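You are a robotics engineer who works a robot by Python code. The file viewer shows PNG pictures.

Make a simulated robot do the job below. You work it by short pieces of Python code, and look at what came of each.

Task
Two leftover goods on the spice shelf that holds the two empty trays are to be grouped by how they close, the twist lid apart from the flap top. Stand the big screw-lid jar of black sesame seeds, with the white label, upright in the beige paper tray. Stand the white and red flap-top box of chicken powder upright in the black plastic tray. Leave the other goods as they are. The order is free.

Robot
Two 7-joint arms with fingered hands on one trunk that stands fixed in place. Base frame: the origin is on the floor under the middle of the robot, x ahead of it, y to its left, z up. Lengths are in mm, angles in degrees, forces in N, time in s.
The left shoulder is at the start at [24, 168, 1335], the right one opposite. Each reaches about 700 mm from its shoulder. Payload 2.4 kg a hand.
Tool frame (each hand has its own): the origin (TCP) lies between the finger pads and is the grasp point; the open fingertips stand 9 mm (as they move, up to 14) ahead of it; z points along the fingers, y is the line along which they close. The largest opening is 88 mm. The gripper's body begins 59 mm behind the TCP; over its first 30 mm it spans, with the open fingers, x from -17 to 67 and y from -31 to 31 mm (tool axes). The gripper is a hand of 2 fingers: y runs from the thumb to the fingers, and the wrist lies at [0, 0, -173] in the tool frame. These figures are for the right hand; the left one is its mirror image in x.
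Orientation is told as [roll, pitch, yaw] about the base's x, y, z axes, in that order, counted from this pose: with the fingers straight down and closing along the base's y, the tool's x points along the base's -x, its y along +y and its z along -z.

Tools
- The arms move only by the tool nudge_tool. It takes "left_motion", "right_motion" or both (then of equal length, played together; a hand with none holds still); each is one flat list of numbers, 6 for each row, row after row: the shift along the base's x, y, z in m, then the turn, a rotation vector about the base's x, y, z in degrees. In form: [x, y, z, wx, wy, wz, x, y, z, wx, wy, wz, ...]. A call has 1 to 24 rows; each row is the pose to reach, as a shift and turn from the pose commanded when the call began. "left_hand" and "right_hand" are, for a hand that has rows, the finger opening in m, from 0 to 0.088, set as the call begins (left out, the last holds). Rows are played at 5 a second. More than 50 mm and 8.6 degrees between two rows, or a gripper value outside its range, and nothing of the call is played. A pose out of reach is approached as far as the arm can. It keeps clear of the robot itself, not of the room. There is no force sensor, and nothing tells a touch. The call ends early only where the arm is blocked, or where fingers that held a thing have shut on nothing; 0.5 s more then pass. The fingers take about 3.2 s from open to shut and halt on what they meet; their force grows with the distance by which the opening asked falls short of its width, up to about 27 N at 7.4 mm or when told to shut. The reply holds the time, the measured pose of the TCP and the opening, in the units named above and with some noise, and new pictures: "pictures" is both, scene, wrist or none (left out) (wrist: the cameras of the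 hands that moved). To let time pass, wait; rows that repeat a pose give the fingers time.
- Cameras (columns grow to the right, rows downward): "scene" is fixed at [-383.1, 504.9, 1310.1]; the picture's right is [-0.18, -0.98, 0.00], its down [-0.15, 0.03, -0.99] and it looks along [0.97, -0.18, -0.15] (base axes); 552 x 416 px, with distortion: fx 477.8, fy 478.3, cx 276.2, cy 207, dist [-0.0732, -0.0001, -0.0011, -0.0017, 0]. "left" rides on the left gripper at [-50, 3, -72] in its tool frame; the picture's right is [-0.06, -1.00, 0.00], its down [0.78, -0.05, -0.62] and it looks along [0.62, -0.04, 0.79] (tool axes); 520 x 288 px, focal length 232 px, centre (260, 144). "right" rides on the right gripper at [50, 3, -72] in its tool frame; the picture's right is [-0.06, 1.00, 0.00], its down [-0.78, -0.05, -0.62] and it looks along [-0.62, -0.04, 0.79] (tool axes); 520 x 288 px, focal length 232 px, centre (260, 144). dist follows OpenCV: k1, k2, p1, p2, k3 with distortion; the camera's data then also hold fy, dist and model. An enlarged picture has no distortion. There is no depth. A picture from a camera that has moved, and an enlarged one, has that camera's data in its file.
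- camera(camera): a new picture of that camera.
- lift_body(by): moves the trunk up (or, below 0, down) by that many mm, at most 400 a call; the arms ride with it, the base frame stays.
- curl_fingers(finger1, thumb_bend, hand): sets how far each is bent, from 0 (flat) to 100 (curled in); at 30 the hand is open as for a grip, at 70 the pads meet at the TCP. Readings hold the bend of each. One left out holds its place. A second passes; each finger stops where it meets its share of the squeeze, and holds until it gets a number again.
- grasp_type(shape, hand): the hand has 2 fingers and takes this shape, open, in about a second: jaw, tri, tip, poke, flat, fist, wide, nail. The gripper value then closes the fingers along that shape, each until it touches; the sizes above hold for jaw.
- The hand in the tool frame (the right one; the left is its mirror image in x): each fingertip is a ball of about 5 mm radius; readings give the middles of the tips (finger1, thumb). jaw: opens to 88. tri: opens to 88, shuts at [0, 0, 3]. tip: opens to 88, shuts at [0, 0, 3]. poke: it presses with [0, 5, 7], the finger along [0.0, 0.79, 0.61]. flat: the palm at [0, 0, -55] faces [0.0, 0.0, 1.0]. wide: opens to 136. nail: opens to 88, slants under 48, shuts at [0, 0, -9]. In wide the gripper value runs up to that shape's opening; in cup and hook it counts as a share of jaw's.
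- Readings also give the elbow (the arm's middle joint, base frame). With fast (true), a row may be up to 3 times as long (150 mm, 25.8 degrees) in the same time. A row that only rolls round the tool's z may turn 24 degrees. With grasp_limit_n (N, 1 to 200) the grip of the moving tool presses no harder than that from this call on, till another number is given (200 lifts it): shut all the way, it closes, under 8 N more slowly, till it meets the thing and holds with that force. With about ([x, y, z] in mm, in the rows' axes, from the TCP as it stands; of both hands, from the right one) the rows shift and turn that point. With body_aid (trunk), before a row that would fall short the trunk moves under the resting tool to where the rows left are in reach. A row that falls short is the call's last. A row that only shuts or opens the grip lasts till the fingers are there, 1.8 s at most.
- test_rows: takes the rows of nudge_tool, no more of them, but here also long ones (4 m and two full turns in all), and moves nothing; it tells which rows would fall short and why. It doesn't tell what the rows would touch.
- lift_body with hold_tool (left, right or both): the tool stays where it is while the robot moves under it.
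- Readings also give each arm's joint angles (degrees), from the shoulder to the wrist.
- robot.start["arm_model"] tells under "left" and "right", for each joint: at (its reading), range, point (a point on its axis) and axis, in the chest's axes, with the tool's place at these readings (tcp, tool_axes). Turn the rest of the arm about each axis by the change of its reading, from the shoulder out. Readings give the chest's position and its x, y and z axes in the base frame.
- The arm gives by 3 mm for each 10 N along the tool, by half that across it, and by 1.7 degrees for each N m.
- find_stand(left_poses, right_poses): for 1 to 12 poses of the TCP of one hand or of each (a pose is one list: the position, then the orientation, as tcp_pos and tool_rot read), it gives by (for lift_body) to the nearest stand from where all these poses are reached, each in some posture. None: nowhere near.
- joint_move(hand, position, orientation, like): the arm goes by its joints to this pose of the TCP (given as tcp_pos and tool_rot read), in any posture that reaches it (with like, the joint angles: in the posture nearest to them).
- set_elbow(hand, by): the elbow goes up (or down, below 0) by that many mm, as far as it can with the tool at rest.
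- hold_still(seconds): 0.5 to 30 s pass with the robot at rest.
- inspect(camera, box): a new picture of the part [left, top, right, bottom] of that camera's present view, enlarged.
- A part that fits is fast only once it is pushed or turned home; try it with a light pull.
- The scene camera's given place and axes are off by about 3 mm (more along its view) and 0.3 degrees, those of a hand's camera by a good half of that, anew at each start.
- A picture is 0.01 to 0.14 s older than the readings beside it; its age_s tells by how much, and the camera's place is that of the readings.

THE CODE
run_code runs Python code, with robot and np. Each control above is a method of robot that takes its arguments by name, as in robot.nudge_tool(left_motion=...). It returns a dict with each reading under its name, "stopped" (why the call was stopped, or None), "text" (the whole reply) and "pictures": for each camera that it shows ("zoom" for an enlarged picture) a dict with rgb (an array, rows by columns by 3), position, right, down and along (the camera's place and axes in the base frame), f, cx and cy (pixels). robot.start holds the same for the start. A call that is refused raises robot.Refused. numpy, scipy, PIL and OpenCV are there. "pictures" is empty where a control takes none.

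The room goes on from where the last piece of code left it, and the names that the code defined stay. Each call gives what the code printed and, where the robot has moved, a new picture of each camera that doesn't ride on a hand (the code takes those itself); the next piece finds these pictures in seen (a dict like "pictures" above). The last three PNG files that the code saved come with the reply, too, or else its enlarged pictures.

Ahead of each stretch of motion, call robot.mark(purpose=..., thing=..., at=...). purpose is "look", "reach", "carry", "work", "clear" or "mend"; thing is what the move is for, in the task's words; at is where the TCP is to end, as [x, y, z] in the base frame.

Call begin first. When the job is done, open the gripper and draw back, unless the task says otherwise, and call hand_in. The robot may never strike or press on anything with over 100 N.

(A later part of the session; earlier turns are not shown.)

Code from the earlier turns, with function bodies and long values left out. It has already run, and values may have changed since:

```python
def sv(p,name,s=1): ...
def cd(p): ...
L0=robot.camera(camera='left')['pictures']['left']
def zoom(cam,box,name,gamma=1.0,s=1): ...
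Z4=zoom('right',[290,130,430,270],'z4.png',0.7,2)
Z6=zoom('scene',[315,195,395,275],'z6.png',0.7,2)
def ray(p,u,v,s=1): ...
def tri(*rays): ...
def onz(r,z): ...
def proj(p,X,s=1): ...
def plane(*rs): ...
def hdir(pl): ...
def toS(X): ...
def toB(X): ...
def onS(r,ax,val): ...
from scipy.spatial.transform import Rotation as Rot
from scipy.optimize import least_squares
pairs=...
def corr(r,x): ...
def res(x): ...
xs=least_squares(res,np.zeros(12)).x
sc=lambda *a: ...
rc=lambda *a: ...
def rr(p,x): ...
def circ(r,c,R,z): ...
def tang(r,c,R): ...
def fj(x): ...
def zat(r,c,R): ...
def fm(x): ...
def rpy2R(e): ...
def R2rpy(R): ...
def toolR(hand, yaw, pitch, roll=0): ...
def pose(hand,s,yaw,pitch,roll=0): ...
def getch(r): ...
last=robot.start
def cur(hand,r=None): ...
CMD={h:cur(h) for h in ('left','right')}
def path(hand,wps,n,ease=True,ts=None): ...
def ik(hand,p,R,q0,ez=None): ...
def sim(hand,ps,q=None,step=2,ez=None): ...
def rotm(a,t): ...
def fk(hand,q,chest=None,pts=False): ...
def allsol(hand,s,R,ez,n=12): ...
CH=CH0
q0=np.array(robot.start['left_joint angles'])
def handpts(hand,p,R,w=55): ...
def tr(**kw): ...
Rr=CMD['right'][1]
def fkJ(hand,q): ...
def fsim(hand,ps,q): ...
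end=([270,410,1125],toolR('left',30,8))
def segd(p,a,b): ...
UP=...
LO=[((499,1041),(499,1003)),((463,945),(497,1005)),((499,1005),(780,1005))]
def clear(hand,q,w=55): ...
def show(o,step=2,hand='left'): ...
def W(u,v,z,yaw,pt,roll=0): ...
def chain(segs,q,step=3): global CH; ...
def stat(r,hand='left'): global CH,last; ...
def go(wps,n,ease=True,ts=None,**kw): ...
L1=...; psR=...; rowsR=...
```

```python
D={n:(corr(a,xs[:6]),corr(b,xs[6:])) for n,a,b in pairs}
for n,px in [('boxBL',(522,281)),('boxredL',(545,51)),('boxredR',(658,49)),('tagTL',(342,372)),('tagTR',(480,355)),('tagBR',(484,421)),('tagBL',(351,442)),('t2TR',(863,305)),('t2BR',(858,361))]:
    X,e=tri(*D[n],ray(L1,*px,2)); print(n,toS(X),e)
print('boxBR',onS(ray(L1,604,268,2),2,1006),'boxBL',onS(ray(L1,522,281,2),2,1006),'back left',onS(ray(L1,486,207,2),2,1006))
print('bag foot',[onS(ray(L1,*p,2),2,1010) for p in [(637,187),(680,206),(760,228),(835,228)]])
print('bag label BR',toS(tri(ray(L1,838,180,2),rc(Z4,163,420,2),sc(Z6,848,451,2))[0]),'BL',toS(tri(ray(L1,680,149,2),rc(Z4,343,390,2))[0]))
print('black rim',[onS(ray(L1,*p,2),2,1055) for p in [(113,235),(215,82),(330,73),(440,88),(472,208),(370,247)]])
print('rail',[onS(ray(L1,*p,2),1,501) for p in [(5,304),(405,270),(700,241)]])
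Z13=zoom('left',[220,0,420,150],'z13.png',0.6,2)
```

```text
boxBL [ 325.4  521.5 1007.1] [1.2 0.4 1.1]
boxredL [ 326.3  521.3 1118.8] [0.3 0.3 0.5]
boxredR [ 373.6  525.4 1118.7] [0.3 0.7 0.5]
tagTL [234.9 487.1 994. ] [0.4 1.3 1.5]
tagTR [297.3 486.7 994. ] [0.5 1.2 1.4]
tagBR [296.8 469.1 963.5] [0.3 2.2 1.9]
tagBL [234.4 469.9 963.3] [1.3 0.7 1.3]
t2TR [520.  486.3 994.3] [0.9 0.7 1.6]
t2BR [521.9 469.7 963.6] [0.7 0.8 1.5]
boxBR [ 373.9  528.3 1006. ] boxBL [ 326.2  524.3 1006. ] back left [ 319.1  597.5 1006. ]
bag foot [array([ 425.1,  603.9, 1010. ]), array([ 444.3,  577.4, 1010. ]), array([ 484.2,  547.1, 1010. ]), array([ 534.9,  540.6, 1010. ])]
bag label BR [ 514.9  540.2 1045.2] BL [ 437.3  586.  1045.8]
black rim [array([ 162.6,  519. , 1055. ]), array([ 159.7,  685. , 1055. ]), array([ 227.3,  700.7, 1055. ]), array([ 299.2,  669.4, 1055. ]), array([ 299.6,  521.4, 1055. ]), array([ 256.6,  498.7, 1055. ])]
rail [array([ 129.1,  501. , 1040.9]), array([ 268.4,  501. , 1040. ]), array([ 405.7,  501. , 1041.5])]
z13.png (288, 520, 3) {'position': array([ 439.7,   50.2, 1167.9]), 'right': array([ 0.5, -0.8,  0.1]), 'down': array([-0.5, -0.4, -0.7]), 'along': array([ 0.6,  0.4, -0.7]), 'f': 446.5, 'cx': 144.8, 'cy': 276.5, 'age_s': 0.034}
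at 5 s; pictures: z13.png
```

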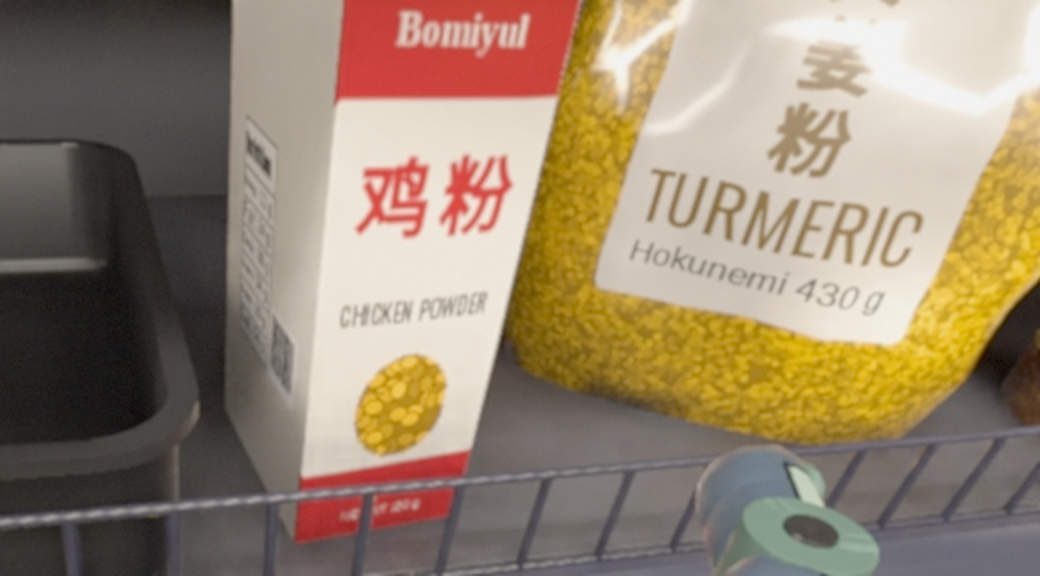

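```python
r=robot.lift_body(by=-215,hold_tool='left'); stat(r); print(r['text'])
for y in (44,46,48):
    rows,ps=path('left',[W(340,475,1097,y-3,2),W(347,558,1092,y,1)],9); print(y,tr(left_motion=rows))
```

```text
t 9.0 stopped None tcp [ 292.7  413.3 1111.5] yaw/pitch 32.2 4.1 w 87.8 q [51.1, -2.4, -36.7, 107.5, -50.5, -95.6, 129.5] el [ 78.8 274.9 944.8] chest [25.9, -1.1, 1118.5] clear [112, 100] tips [[0.2, 48.9, 2.8], [-0.5, -49.5, 3.1]]
clock: 9.0
left_tcp_pos: [499.2, 85.3, 1111.5]
left_tool_rot: [-1.5, -85.9, 33.7]
left_grip_width: 87.8
left_shape: jaw
left_bend: [30.0, 30.0]
left_fingertips: [[0.2, 48.9, 2.8], [-0.5, -49.5, 3.1]]
left_joint angles: [51.1, -2.4, -36.7, 107.5, -50.5, -95.6, 129.5]
left_elbow: [250.1, 138.7, 944.8]
right_tcp_pos: [329.4, -201.1, 905.7]
right_tool_rot: [0.0, 0.1, 0.0]
right_grip_width: 87.8
right_shape: jaw
right_bend: [30.0, 30.0]
right_fingertips: [[0.6, 48.5, 3.2], [0.0, -50.3, 3.0]]
right_joint angles: [59.5, 61.7, -56.9, 125.4, 77.2, -99.9, -32.2]
right_elbow: [174.8, -396.6, 1043.3]
trunk travel left (down, up): [-349.0, 501.0]
chest position: [25.9, -1.1, 1118.5]
chest axes: [[0.9958, 0.0001, -0.0911], [0.0, 1.0, 0.0012], [0.0911, -0.0012, 0.9958]]
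44 every row is in reach
46 every row is in reach
48 every row is in reach
at 9 s; pictures: scene
```

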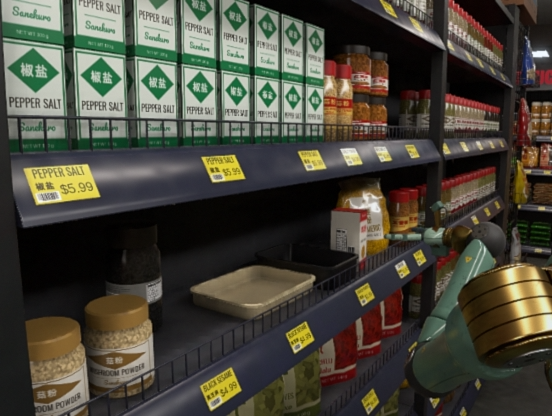

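```python
CMD['left']=(cur('left')[0],CMD['left'][1])
r=go([W(345,478,1097,45,2),W(347,558,1092,49,1)],9,left_hand=0.076,pictures='wrist')
if r:
    L2=r['pictures']['left']; sv(L2,'l.png',2); Z14=zoom('scene',[300,175,440,280],'z14.png',0.7,2)
```

```text
t 11.9 stopped None tcp [ 343.9  557.8 1092.8] yaw/pitch 48.8 1.1 w 74.6 q [72.7, -6.6, -29.5, 46.3, -57.9, -77.4, 159.9] el [ 122.8  298.3 1039. ] chest [26.3, -1.0, 1118.7] clear [72, 39] tips [[-0.5, 43.0, 2.7], [-0.8, -43.9, 3.3]]
z14.png (417, 552, 3) {'position': array([-383.1,  504.9, 1310.1]), 'right': array([-0.2, -1. ,  0. ]), 'down': array([-0.2,  0. , -1. ]), 'along': array([ 1. , -0.2, -0.2]), 'f': 1856.2, 'cx': -92.5, 'cy': 127.6, 'age_s': 0.046}
at 12 s; pictures: scene, l.png, z14.png
```

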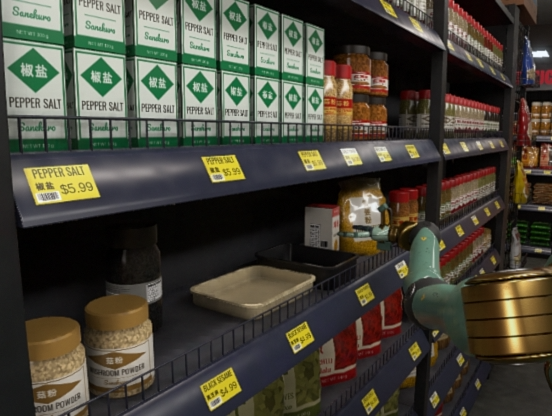

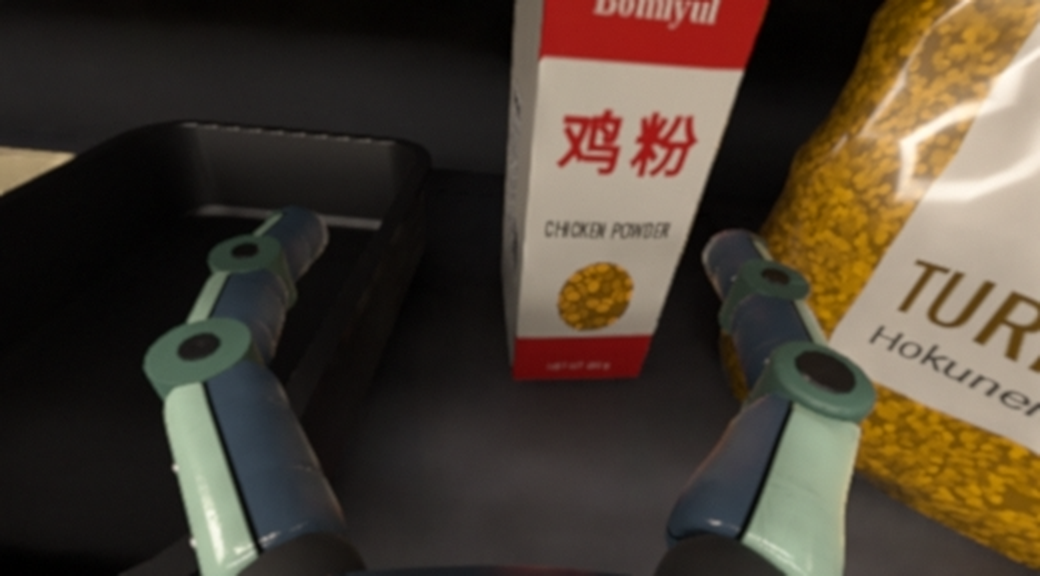

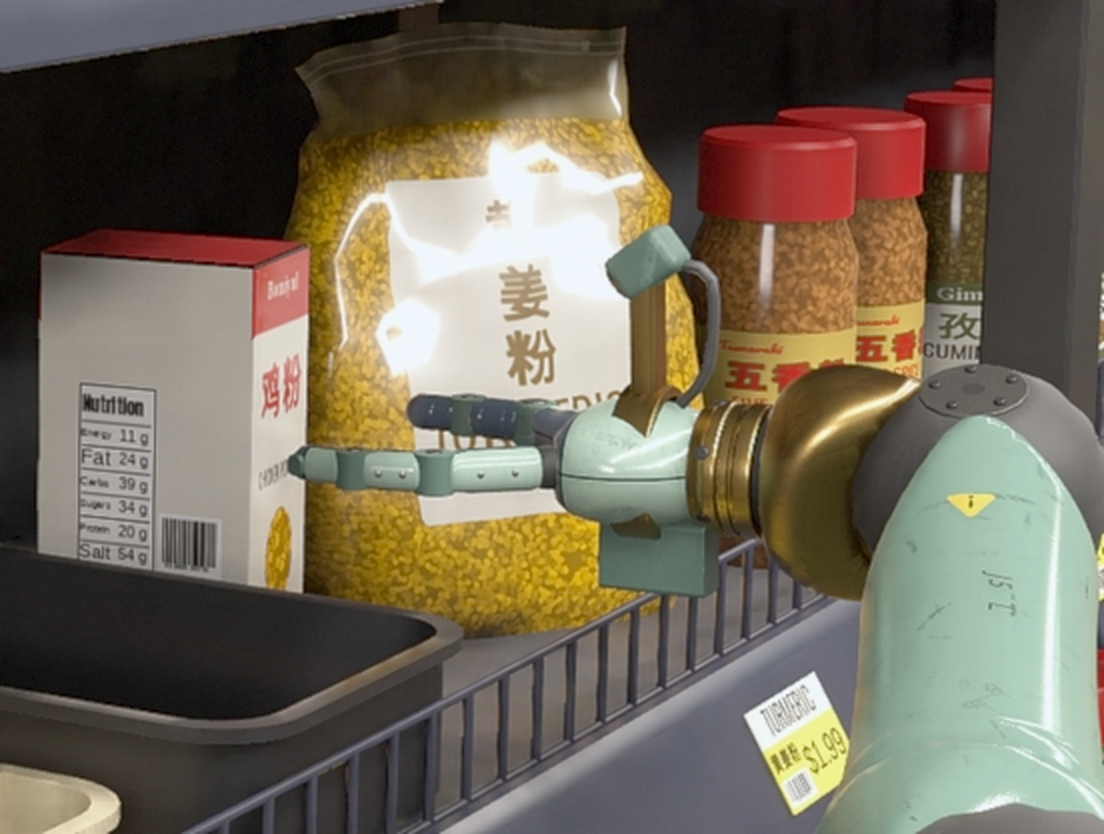

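```python
L2=robot.camera(camera='left')['pictures']['left']; sv(L2,'l.png',2)
for n,a,b in [('redL',sc(Z14,252,337,2),ray(L2,540,56,2)),('redR',sc(Z14,308,313,2),ray(L2,745,70,2))]:
    X,e=tri(a,b); print(n,toS(X),e,onS(b,2,1118.7),onS(a,2,1118.7))
print('bottom',[onS(ray(L2,*p,2),2,1007) for p in [(513,380),(640,377),(502,255)]])
print('top',[onS(sc(Z14,*p,2),2,1139.4) for p in [(42,251),(98,229),(253,267),(309,247)]])
print('bag',[onS(ray(L2,*p,2),2,1010) for p in [(722,365),(745,405),(870,480)]], 'label BL',onS(ray(L2,826,365,2),2,1045.8))
print('hand block',[onS(sc(Z14,*p,2),0,uu) for p in [(600,586),(700,596)] for uu in (330,340)])
print('cam top',onS(sc(Z14,665,226,2),0,350),'wrist bottom',onS(sc(Z14,850,600,2),0,353),'wrist top',onS(sc(Z14,850,366,2),0,353))
Z15=zoom('scene',[365,195,435,255],'z15.png',0.7,2)
```

```text
redL [ 345.9  600.6 1118.2] [0.2 0.2] [ 345.9  597.5 1118.7] [ 344.7  600.  1118.7]
redR [ 393.7  606.4 1118. ] [0.5 0.5] [ 391.5  600.9 1118.7] [ 392.5  605.9 1118.7]
bottom [array([ 345.8,  599.6, 1007. ]), array([ 394.3,  606.9, 1007. ]), array([ 333.7,  679. , 1007. ])]
top [array([ 339.1,  670. , 1139.4]), array([ 389.1,  679.3, 1139.4]), array([ 347.3,  601.4, 1139.4]), array([ 392.4,  605.9, 1139.4])]
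bag [array([ 426.8,  614.5, 1010. ]), array([ 430.1,  595.8, 1010. ]), array([ 462.1,  570.6, 1010. ])] label BL [ 437.   584.2 1045.8]
hand block [array([ 330. ,  481.6, 1061.8]), array([ 340. ,  485.7, 1059.2]), array([ 330. ,  452.4, 1063.1]), array([ 340. ,  456.2, 1060.5])]
cam top [ 350.   474.1 1161.8] wrist bottom [ 353.   418.2 1062. ] wrist top [ 353.   421.  1127.2]
z15.png (417, 552, 3) {'position': array([-383.1,  504.9, 1310.1]), 'right': array([-0.2, -1. ,  0. ]), 'down': array([-0.2,  0. , -1. ]), 'along': array([ 1. , -0.2, -0.2]), 'f': 3291.9, 'cx': -584.4, 'cy': 82.8, 'age_s': 0.046}
at 12 s; pictures: l.png, z15.png
```

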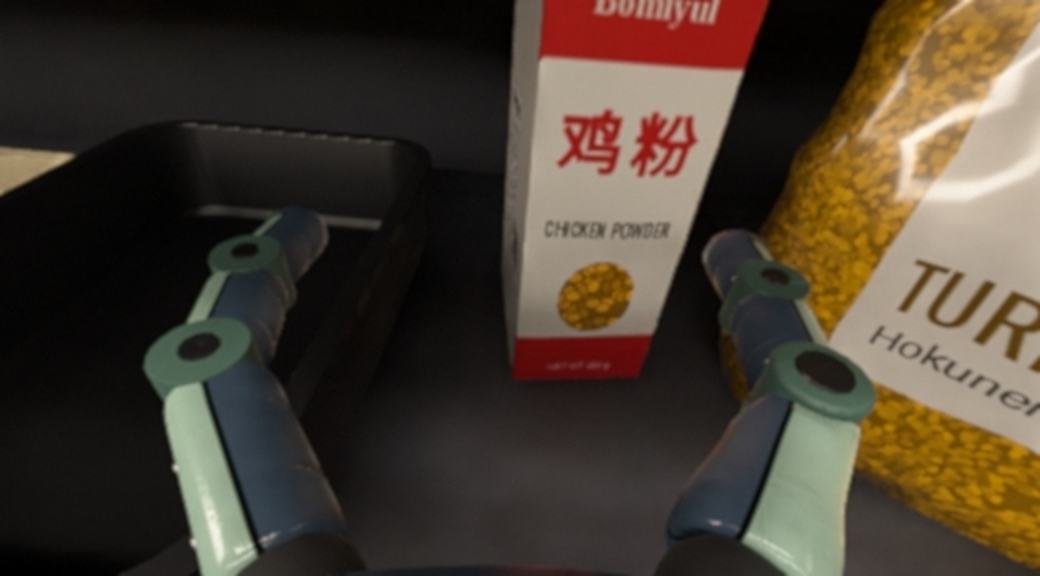

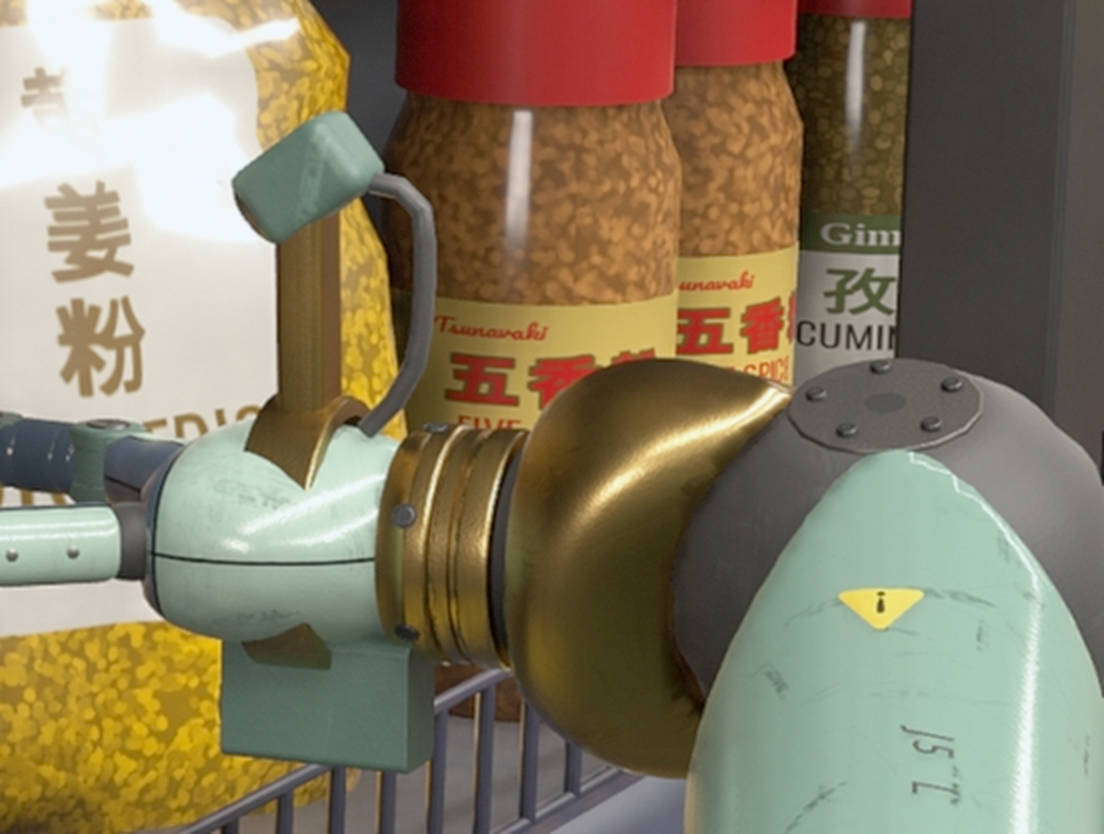

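```python
p,R=cur('left')
def onT(r,x):
    o=R.T@(r[0]-p); d=R.T@r[1]; return o+d*(x-o[0])/d[0]
print('joints',[onT(ray(L2,*a,2),-8) for a in [(198,346),(826,373),(244,249),(774,275),(145,362),(252,338),(875,392),(770,362)]])
# bag's left edge: rays at z levels
for nm,rs in [('L2',[ray(L2,*a,2) for a in [(764,225),(797,152),(835,105),(868,35)]]),('R',[rc(Z4,*a,2) for a in [(441,510),(444,560)]]),('S',[sc(Z14,*a,2) for a in [(287,238),(300,150)]])]:
    for rr_ in rs: print(nm,[onS(rr_,1,v).round() for v in (590,610,630,650)])
CMD['left']=(cur('left')[0],CMD['left'][1])
for v,u in ((636,365.5),(625,367)):
    for y in (52,46,42,38,34,30):
        rows,ps=path('left',[W(u,v,1098,y,2)],6); t=tr(left_motion=rows); print(v,y,t[t.find('short by'):][:130] if 'short by' in t else t)
```

```text
joints [array([ -8. ,  36.2, -33.5]), array([ -8. , -39.5, -33.4]), array([ -8. ,  40.2, -13.3]), array([ -8. , -41.9, -12.9]), array([ -8. ,  40.5, -36.3]), array([ -8. ,  30.7, -31.8]), array([ -8. , -44.1, -36.1]), array([ -8. , -33.1, -31.9])]
L2 [array([ 405.,  590., 1087.]), array([ 416.,  610., 1076.]), array([ 427.,  630., 1065.]), array([ 438.,  650., 1053.])]
L2 [array([ 405.,  590., 1105.]), array([ 416.,  610., 1098.]), array([ 427.,  630., 1091.]), array([ 438.,  650., 1083.])]
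L2 [array([ 408.,  590., 1116.]), array([ 420.,  610., 1111.]), array([ 431.,  630., 1105.]), array([ 443.,  650., 1100.])]
L2 [array([ 408.,  590., 1129.]), array([ 419.,  610., 1126.]), array([ 431.,  630., 1123.]), array([ 443.,  650., 1120.])]
R [array([ 406.,  590., 1115.]), array([ 417.,  610., 1104.]), array([ 428.,  630., 1093.]), array([ 439.,  650., 1082.])]
R [array([ 410.,  590., 1133.]), array([ 422.,  610., 1123.]), array([ 433.,  630., 1113.]), array([ 445.,  650., 1104.])]
S [array([ 347.,  590., 1149.]), array([ 385.,  610., 1143.]), array([ 424.,  630., 1136.]), array([ 463.,  650., 1130.])]
S [array([ 354.,  590., 1175.]), array([ 393.,  610., 1169.]), array([ 432.,  630., 1164.]), array([ 471.,  650., 1158.])]
636 52 short by 15.0 mm and 1.0 degrees; no clear posture reaches the last pose from here; with body_aid the robot looks for a place from
636 46 short by 7.0 mm and 0.0 degrees; no clear posture reaches the last pose from here; with body_aid the robot looks for a place from 
636 42 short by 16.0 mm and 1.0 degrees; no clear posture reaches the last pose from here; with body_aid the robot looks for a place from
636 38 short by 15.0 mm and 2.0 degrees; no clear posture reaches the last pose from here; with body_aid the robot looks for a place from
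636 34 short by 7.0 mm and 1.0 degrees; the last pose is in reach with the trunk moved by -50.0 mm; with body_aid the robot looks for a p
636 30 every row is in reach
625 52 short by 12.0 mm and 1.0 degrees; no clear posture reaches the last pose from here; with body_aid the robot looks for a place from
625 46 short by 17.0 mm and 1.0 degrees; no clear posture reaches the last pose from here; with body_aid the robot looks for a place from
625 42 short by 7.0 mm and 0.0 degrees; no clear posture reaches the last pose from here; with body_aid the robot looks for a place from 
625 38 short by 5.0 mm and 1.0 degrees; the last pose is in reach with the trunk moved by -50.0 mm; with body_aid the robot looks for a p
625 34 every row is in reach
625 30 every row is in reach
at 12 s; pictures: scene
```

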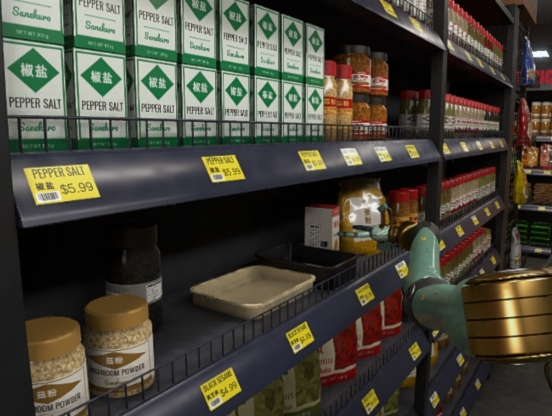

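```python
robot.mark(purpose='reach',thing='flap-top box of chicken powder',at=[float(a) for a in toB([369.5,627,1097])])
r=go([W(370,588,1096,39,2),W(369.5,627,1097,33,2)],8,pictures='wrist')
if r:
    L3=r['pictures']['left']; sv(L3,'l.png',2); Z16=zoom('scene',[280,175,420,280],'z14.png',0.7,2)
```

```text
t 14.1 stopped None tcp [ 371.4  628.5 1097.9] yaw/pitch 32.8 2.0 w 74.6 q [85.2, -4.3, -28.1, 20.2, -52.7, -47.4, 167.1] el [ 122.8  316.1 1097.3] chest [26.6, -2.2, 1119.2] clear [64, 30] tips [[-0.5, 43.0, 2.7], [-0.8, -43.9, 3.3]]
z14.png (417, 552, 3) {'position': array([-383.1,  504.9, 1310.1]), 'right': array([-0.2, -1. ,  0. ]), 'down': array([-0.2,  0. , -1. ]), 'along': array([ 1. , -0.2, -0.2]), 'f': 1864.0, 'cx': -15.1, 'cy': 127.5, 'age_s': 0.053}
at 14 s; pictures: scene, l.png, z14.png
```

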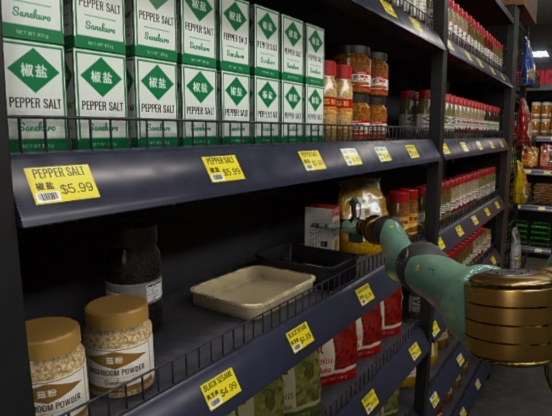

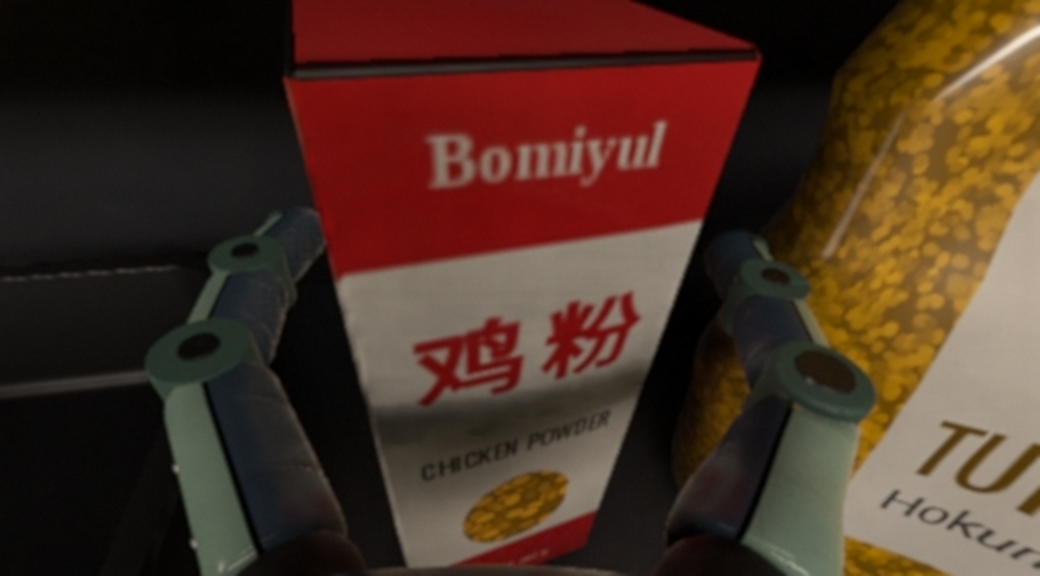

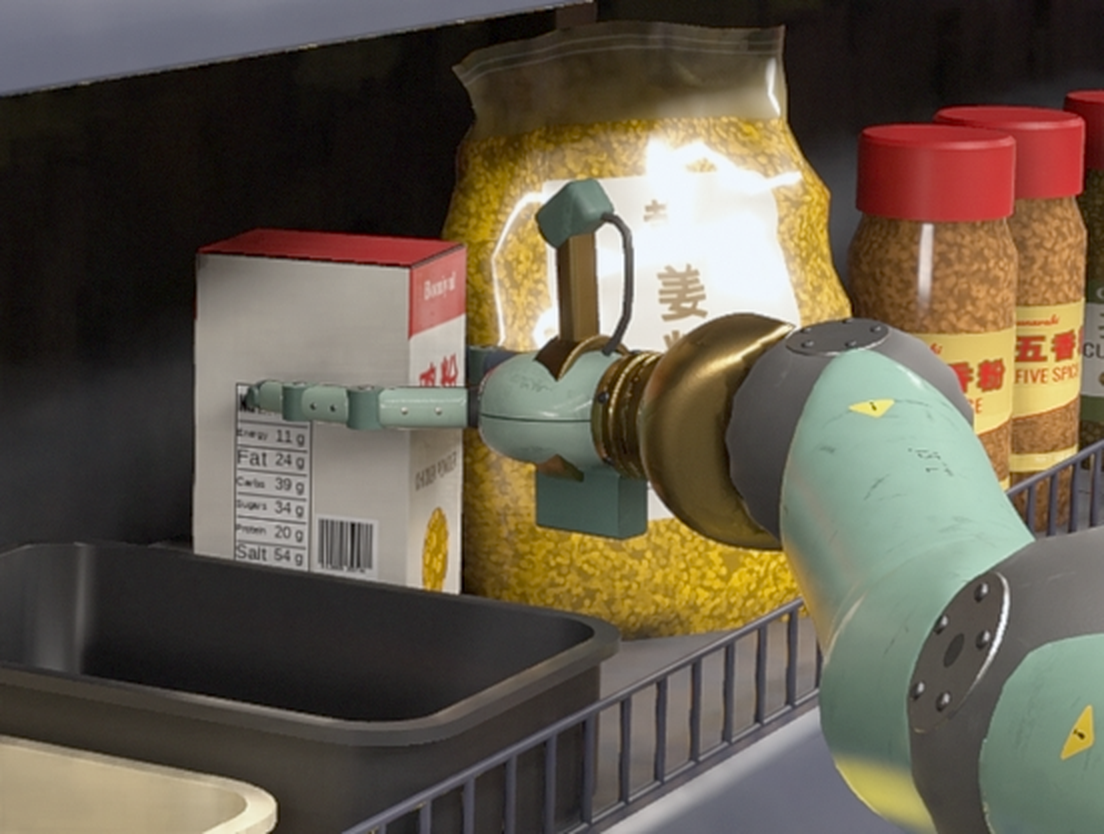

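```python
CMD['left']=(cur('left')[0],CMD['left'][1])
r=go([W(368,628.5,1097.9,34,2)],6,left_hand=0.0,grasp_limit_n=20,pictures='wrist')
if r:
    L4=robot.camera(camera='left')['pictures']['left']; sv(L4,'l.png',2); Z16=zoom('scene',[280,175,420,280],'z14.png',0.7,2)
```

```text
t 15.8 stopped None tcp [ 367.3  627.8 1097.7] yaw/pitch 34.1 1.6 w 57.8 q [83.5, -3.6, -27.8, 23.7, -52.6, -49.4, 166.1] el [ 123.2  314.2 1089. ] chest [26.6, -2.1, 1119.2] clear [66, 28] tips [[0.3, 32.0, 4.5], [0.6, -31.7, 4.4]]
z14.png (417, 552, 3) {'position': array([-383.1,  504.9, 1310.1]), 'right': array([-0.2, -1. ,  0. ]), 'down': array([-0.2,  0. , -1. ]), 'along': array([ 1. , -0.2, -0.2]), 'f': 1864.0, 'cx': -15.1, 'cy': 127.5, 'age_s': 0.035}
at 16 s; pictures: scene, l.png, z14.png
```

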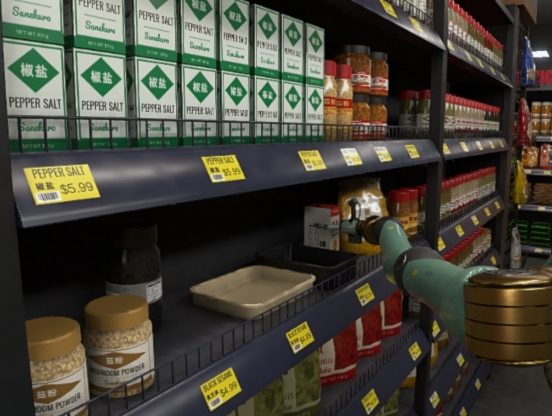

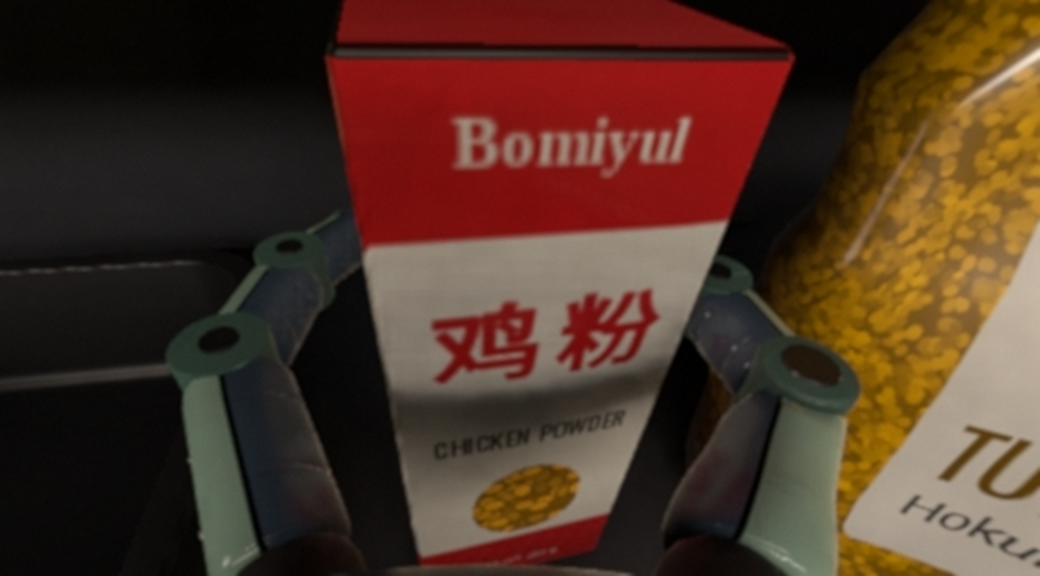

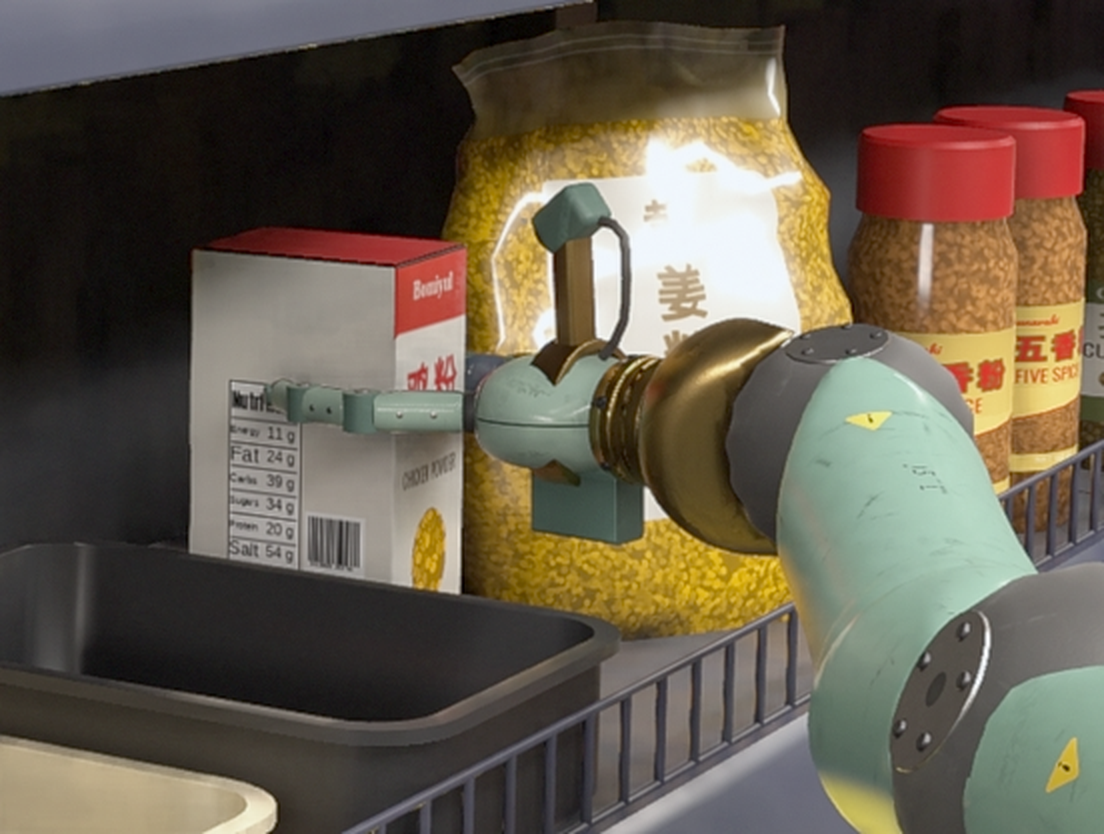

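```python
robot.mark(purpose='carry',thing='flap-top box of chicken powder',at=[float(a) for a in toB([230,590,1100])])
r=go([W(364,624,1135,34,2),W(356,617,1157,34,2)],6,pictures='wrist')
if r:
    L5=robot.camera(camera='left')['pictures']['left']; sv(L5,'l.png',2); Z17=zoom('scene',[270,160,410,265],'z14.png',0.7,2)
```

```text
t 17.5 stopped None tcp [ 354.7  615.  1157.8] yaw/pitch 34.1 1.7 w 44.1 q [81.6, -1.4, -23.0, 42.5, -45.2, -57.3, 147.9] el [ 116.7  324.8 1081. ] chest [26.9, -2.0, 1119.2] clear [6, 85] tips [[0.1, 29.3, 4.0], [0.2, -25.6, 2.5]]
z14.png (417, 552, 3) {'position': array([-383.1,  504.9, 1310.1]), 'right': array([-0.2, -1. ,  0. ]), 'down': array([-0.2,  0. , -1. ]), 'along': array([ 1. , -0.2, -0.2]), 'f': 1867.3, 'cx': 24.2, 'cy': 186.7, 'age_s': 0.033}
at 18 s; pictures: scene, l.png, z14.png
```

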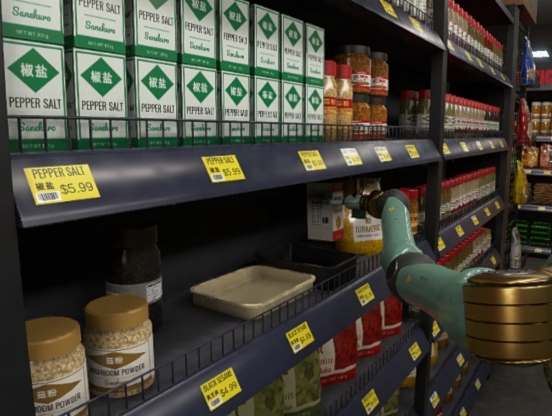

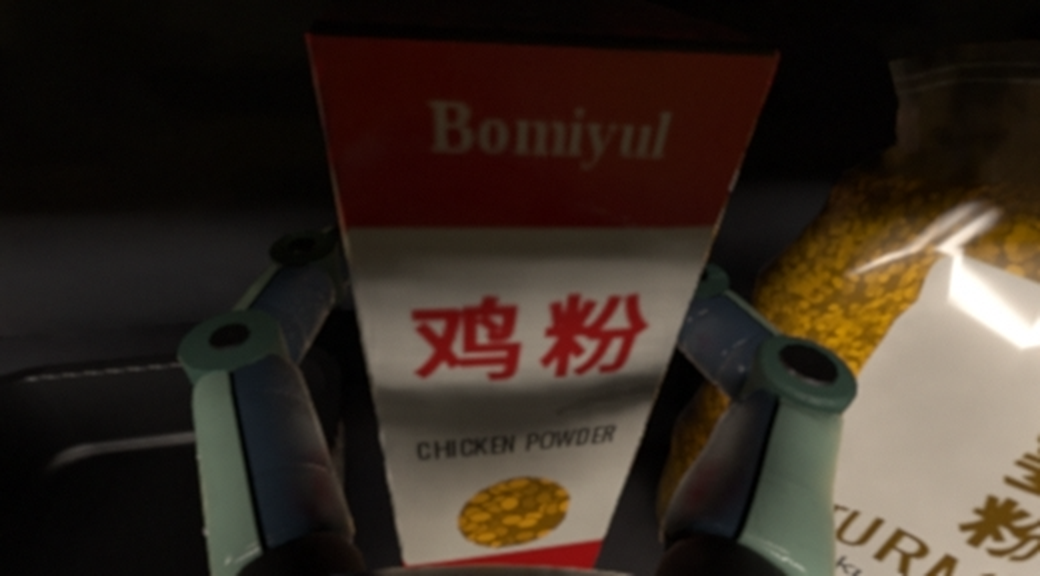

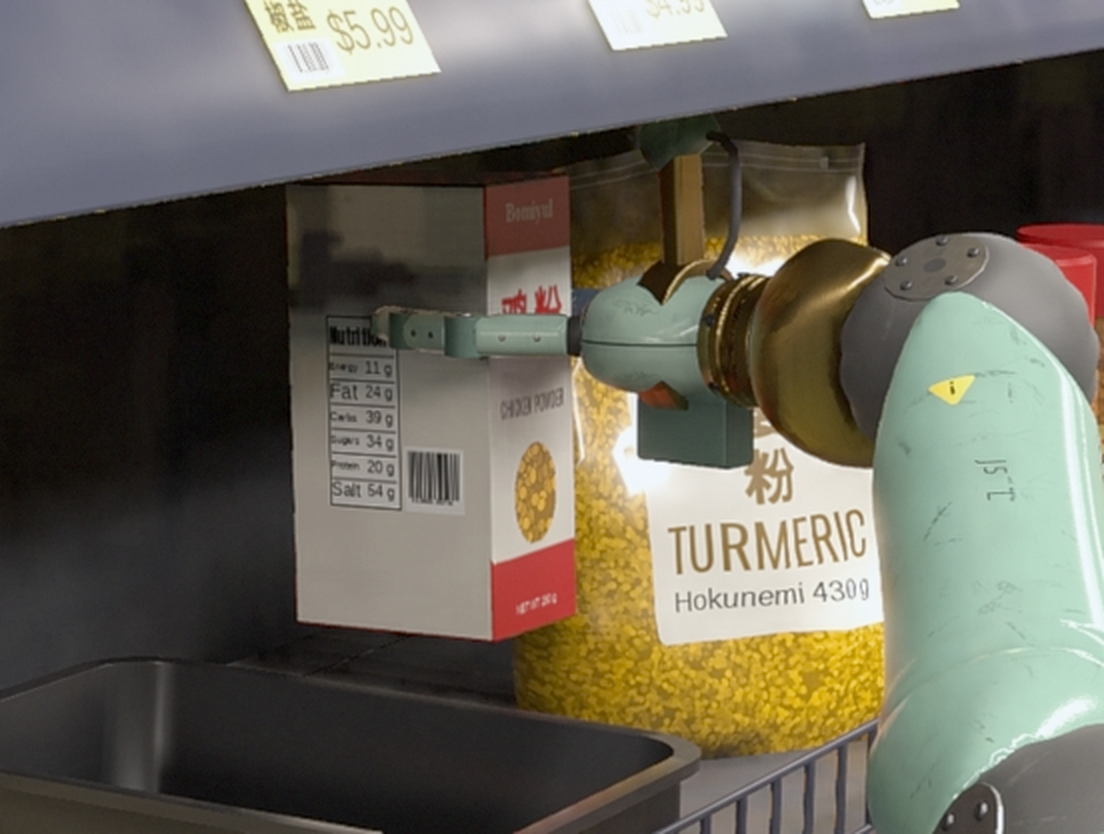

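```python
def fitbox(obs,x0):
    def f(x):
        Rb=Rot.from_rotvec(np.radians(x[3:])).as_matrix(); o=[]
        for loc,r_ in obs: o+=list(np.cross(x[:3]+Rb@np.array(loc,float)-toS(r_[0]),toS(r_[1])))
        return o
    o=least_squares(f,x0); print('box',o.x,'res',np.abs(o.fun).max()); return o.x
a,b,h=24,37,132.6
xb=fitbox([((-a,-b,0),sc(Z17,493,641,2)),((a,-b,0),sc(Z17,576,613,2)),((-a,b,0),sc(Z17,298,621,2)),((-a,-b,h),sc(Z17,484,187,2)),((a,-b,h),sc(Z17,569,174,2)),((-a,b,h),sc(Z17,286,183,2)),
 ((-a,-b,h),ray(L5,305,30,2)),((a,-b,h),ray(L5,781,50,2)),((-a,-b,111.8),ray(L5,345,227,2)),((a,-b,111.8),ray(L5,717,226,2))],[355,625,1066,0,0,-5])
Rb=Rot.from_rotvec(np.radians(xb[3:])).as_matrix()
print([xb[:3]+Rb@[i*a,j*b,0] for i in(-1,1) for j in (-1,1)])
```

```text
box [ 355.8  622.6 1065.6   -3.3    0.5   -6. ] res 2.8158824909461373
[array([ 328.1,  588.4, 1067.9]), array([ 335.7,  661.9, 1063.6]), array([ 375.8,  583.4, 1067.6]), array([ 383.5,  656.9, 1063.3])]
at 18 s; pictures: none, as the robot has not moved
```

```python
CMD['left']=(cur('left')[0],CMD['left'][1])
r=go([W(290,600,1159,37,0.5),W(238,589,1156,40,-0.7),W(230,588,1125,40,-0.7),W(230,588,1101,40,-0.7)],13,ts=[0,0.3,0.55,0.76,1],pictures='wrist')
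if r:
    L6=robot.camera(camera='left')['pictures']['left']; sv(L6,'l.png',2); Z18=zoom('scene',[250,185,390,290],'z14.png',0.6,2)
```

```text
t 20.4 stopped None tcp [ 228.6  586.5 1102.5] yaw/pitch 40.0 -0.8 w 44.1 q [51.8, 14.2, -20.6, 92.4, -42.6, -72.4, 137.6] el [ 21.  338.2 955.6] chest [26.0, -1.3, 1119.0] clear [66, 34] tips [[0.1, 29.3, 4.0], [0.2, -25.6, 2.5]]
z14.png (417, 552, 3) {'position': array([-383.1,  504.9, 1310.1]), 'right': array([-0.2, -1. ,  0. ]), 'down': array([-0.2,  0. , -1. ]), 'along': array([ 1. , -0.2, -0.2]), 'f': 1870.8, 'cx': 102.8, 'cy': 88.2, 'age_s': 0.029}
at 20 s; pictures: scene, l.png, z14.png
```

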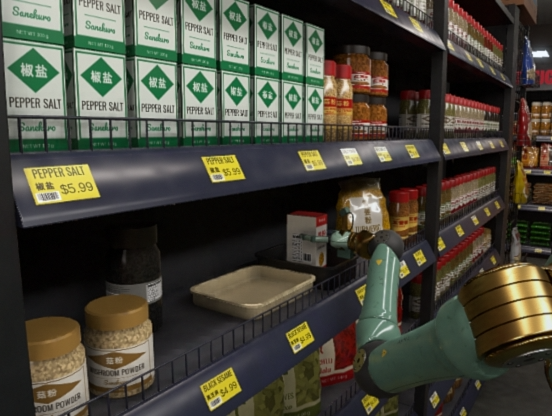

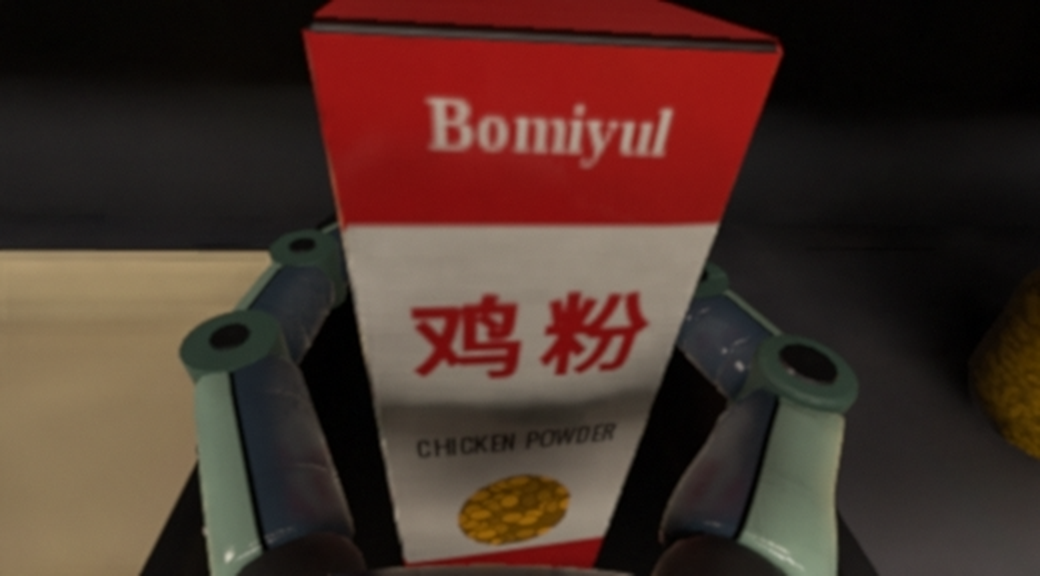

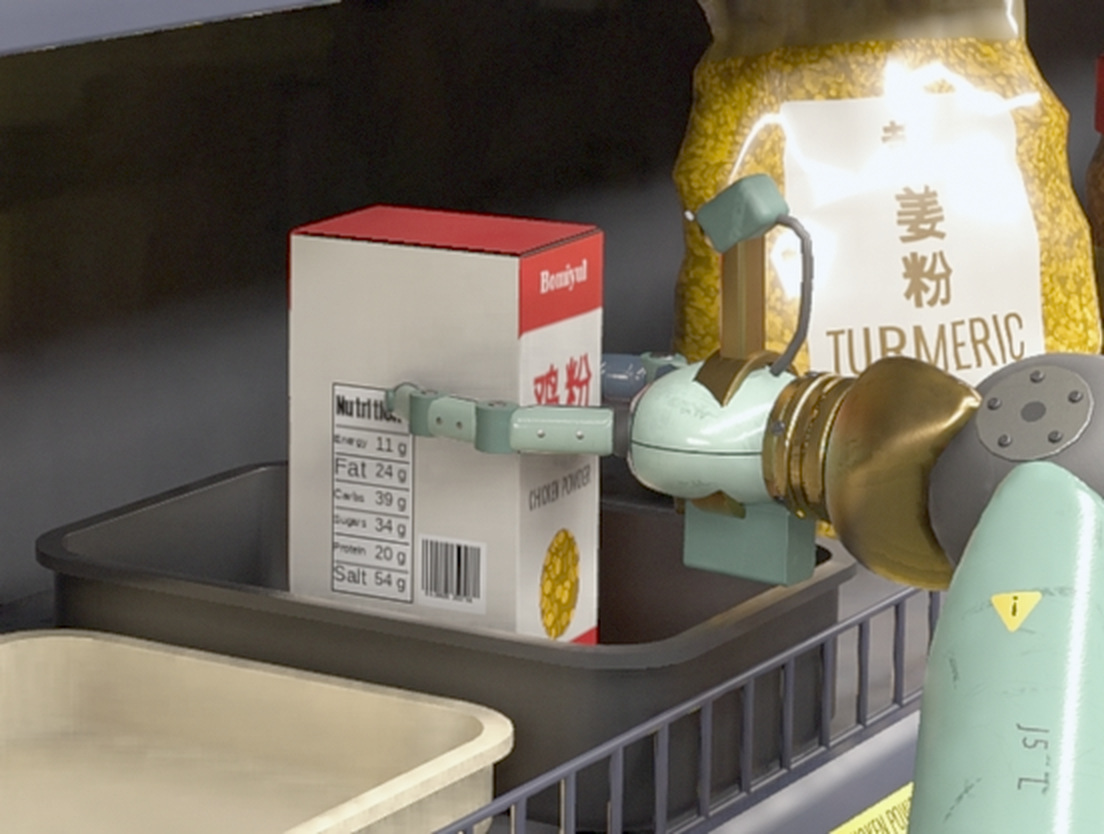

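```python
robot.mark(purpose='clear',thing='flap-top box of chicken powder',at=[float(a) for a in toB([222,525,1108])])
r=robot.grasp_type(shape='wide',hand='left'); stat(r)
L7=robot.camera(camera='left')['pictures']['left']; sv(L7,'l.png',2); Z19=zoom('scene',[250,185,390,290],'z14.png',0.6,2)
CMD['left']=(cur('left')[0],CMD['left'][1])
chain([([W(215,528,1108,42,0),W(90,525,1112,50,0),W(-95,575,1112,65,0)],14),([W(-130,620,1112,66,0),W(-160,684,1108,66,0)],8),([W(-150,680,1150,64,0),W(55,610,1150,50,0),W(60,610,1110,50,0)],9),([W(68,530,1112,48,0),W(150,420,1120,30,0)],9)],last['left_joint angles'],2)
```

```text
t 21.3 stopped None tcp [ 229.5  587.6 1100.7] yaw/pitch 39.7 -0.7 w 132.7 q [51.8, 14.2, -20.7, 92.3, -42.5, -72.4, 137.6] el [ 21.  338.2 955.6] chest [26.5, -1.2, 1118.9] clear [67, 33] tips [[0.4, 69.6, -9.9], [0.0, -71.1, -12.5]]
z14.png (417, 552, 3) {'position': array([-383.1,  504.9, 1310.1]), 'right': array([-0.2, -1. ,  0. ]), 'down': array([-0.2,  0. , -1. ]), 'along': array([ 1. , -0.2, -0.2]), 'f': 1870.8, 'cx': 102.8, 'cy': 88.2, 'age_s': 0.028}
seg
1 [ 49.  12. -22. 101. -45. -80. 134.] err 0.0 el [ 25. 324. 944.] wr [ 212.  372. 1105.] tcp [ 224.  545. 1105.] [64, 49]
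3 [ 46.  13. -22. 109. -47. -85. 131.] err 0.0 el [ 16. 320. 936.] wr [ 194.  354. 1109.] tcp [ 199.  527. 1109.] [60, 60]
5 [ 40.  20. -16. 122. -44. -90. 126.] err 0.0 el [-27. 325. 921.] wr [ 134.  352. 1112.] tcp [ 126.  525. 1112.] [57, 62]
7 [ 32.  26.  -6. 131. -40. -92. 124.] err 0.0 el [-74. 325. 913.] wr [  76.  356. 1112.] tcp [  53.  527. 1112.] [57, 60]
9 [ 25.  32.   6. 134. -35. -91. 123.] err 0.0 el [-116.  322.  912.] wr [  27.  373. 1112.] tcp [ -11.  542. 1112.] [57, 55]
11 [ 19.  35.  17. 133. -30. -87. 124.] err 0.0 el [-145.  317.  914.] wr [ -12.  395. 1112.] tcp [ -63.  561. 1112.] [57, 53]
13 [ 17.  36.  23. 130. -28. -84. 124.] err 0.0 el [-159.  314.  916.] wr [ -36.  412. 1112.] tcp [ -95.  575. 1112.] [57, 44]
seg
1 [ 16.  38.  26. 126. -25. -80. 125.] err 0.0 el [-165.  316.  921.] wr [ -51.  432. 1112.] tcp [-112.  594. 1112.] [57, 38]
3 [ 17.  40.  29. 117. -22. -73. 126.] err 0.0 el [-172.  323.  930.] wr [ -71.  464. 1112.] tcp [-133.  626. 1112.] [57, 24]
5 [ 19.  43.  30. 107. -21. -66. 127.] err 0.0 el [-176.  334.  942.] wr [ -89.  499. 1110.] tcp [-151.  661. 1110.] [59, 1]
7 [ 22.  45.  29. 100. -20. -62. 129.] err 0.0 el [-175.  342.  951.] wr [ -98.  522. 1108.] tcp [-160.  684. 1108.] [61, -13]
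seg
1 [ 27.  49.  26. 102. -15. -67. 124.] err 0.0 el [-176.  358.  973.] wr [ -92.  515. 1150.] tcp [-148.  679. 1150.] [19, 8]
3 [ 31.  45.  17. 111. -16. -74. 125.] err 0.0 el [-152.  361.  964.] wr [ -36.  483. 1150.] tcp [ -73.  652. 1150.] [19, 21]
5 [ 41.  37.   0. 114. -24. -82. 126.] err 0.0 el [-98. 367. 960.] wr [  47.  445. 1150.] tcp [  28.  617. 1150.] [19, 29]
7 [ 41.  34.  -4. 113. -28. -81. 128.] err 0.0 el [-82. 362. 953.] wr [  74.  438. 1135.] tcp [  59.  610. 1135.] [34, 29]
8 [ 37.  33.  -4. 113. -30. -79. 132.] err 0.0 el [-89. 352. 940.] wr [  75.  438. 1110.] tcp [  60.  610. 1110.] [59, 27]
seg
1 [ 34.  32.  -6. 122. -32. -85. 130.] err 0.0 el [-90. 343. 930.] wr [  76.  400. 1111.] tcp [  62.  573. 1111.] [58, 40]
3 [ 33.  29. -10. 133. -36. -94. 126.] err 0.0 el [-82. 332. 920.] wr [  78.  346. 1112.] tcp [  71.  519. 1112.] [57, 63]
5 [ 34.  25. -18. 141. -39. -99. 122.] err 0.0 el [-59. 324. 914.] wr [  87.  294. 1116.] tcp [ 100.  467. 1116.] [75, 77]
7 [  37.   20.  -26.  143.  -40. -101.  120.] err 0.0 el [-31. 316. 913.] wr [ 101.  261. 1119.] tcp [ 137.  430. 1119.] [98, 92]
8 [  38.   18.  -28.  143.  -40. -101.  120.] err 0.0 el [-23. 313. 913.] wr [ 105.  253. 1120.] tcp [ 150.  420. 1120.] [104, 97]
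at 21 s; pictures: scene, l.png, z14.png
```

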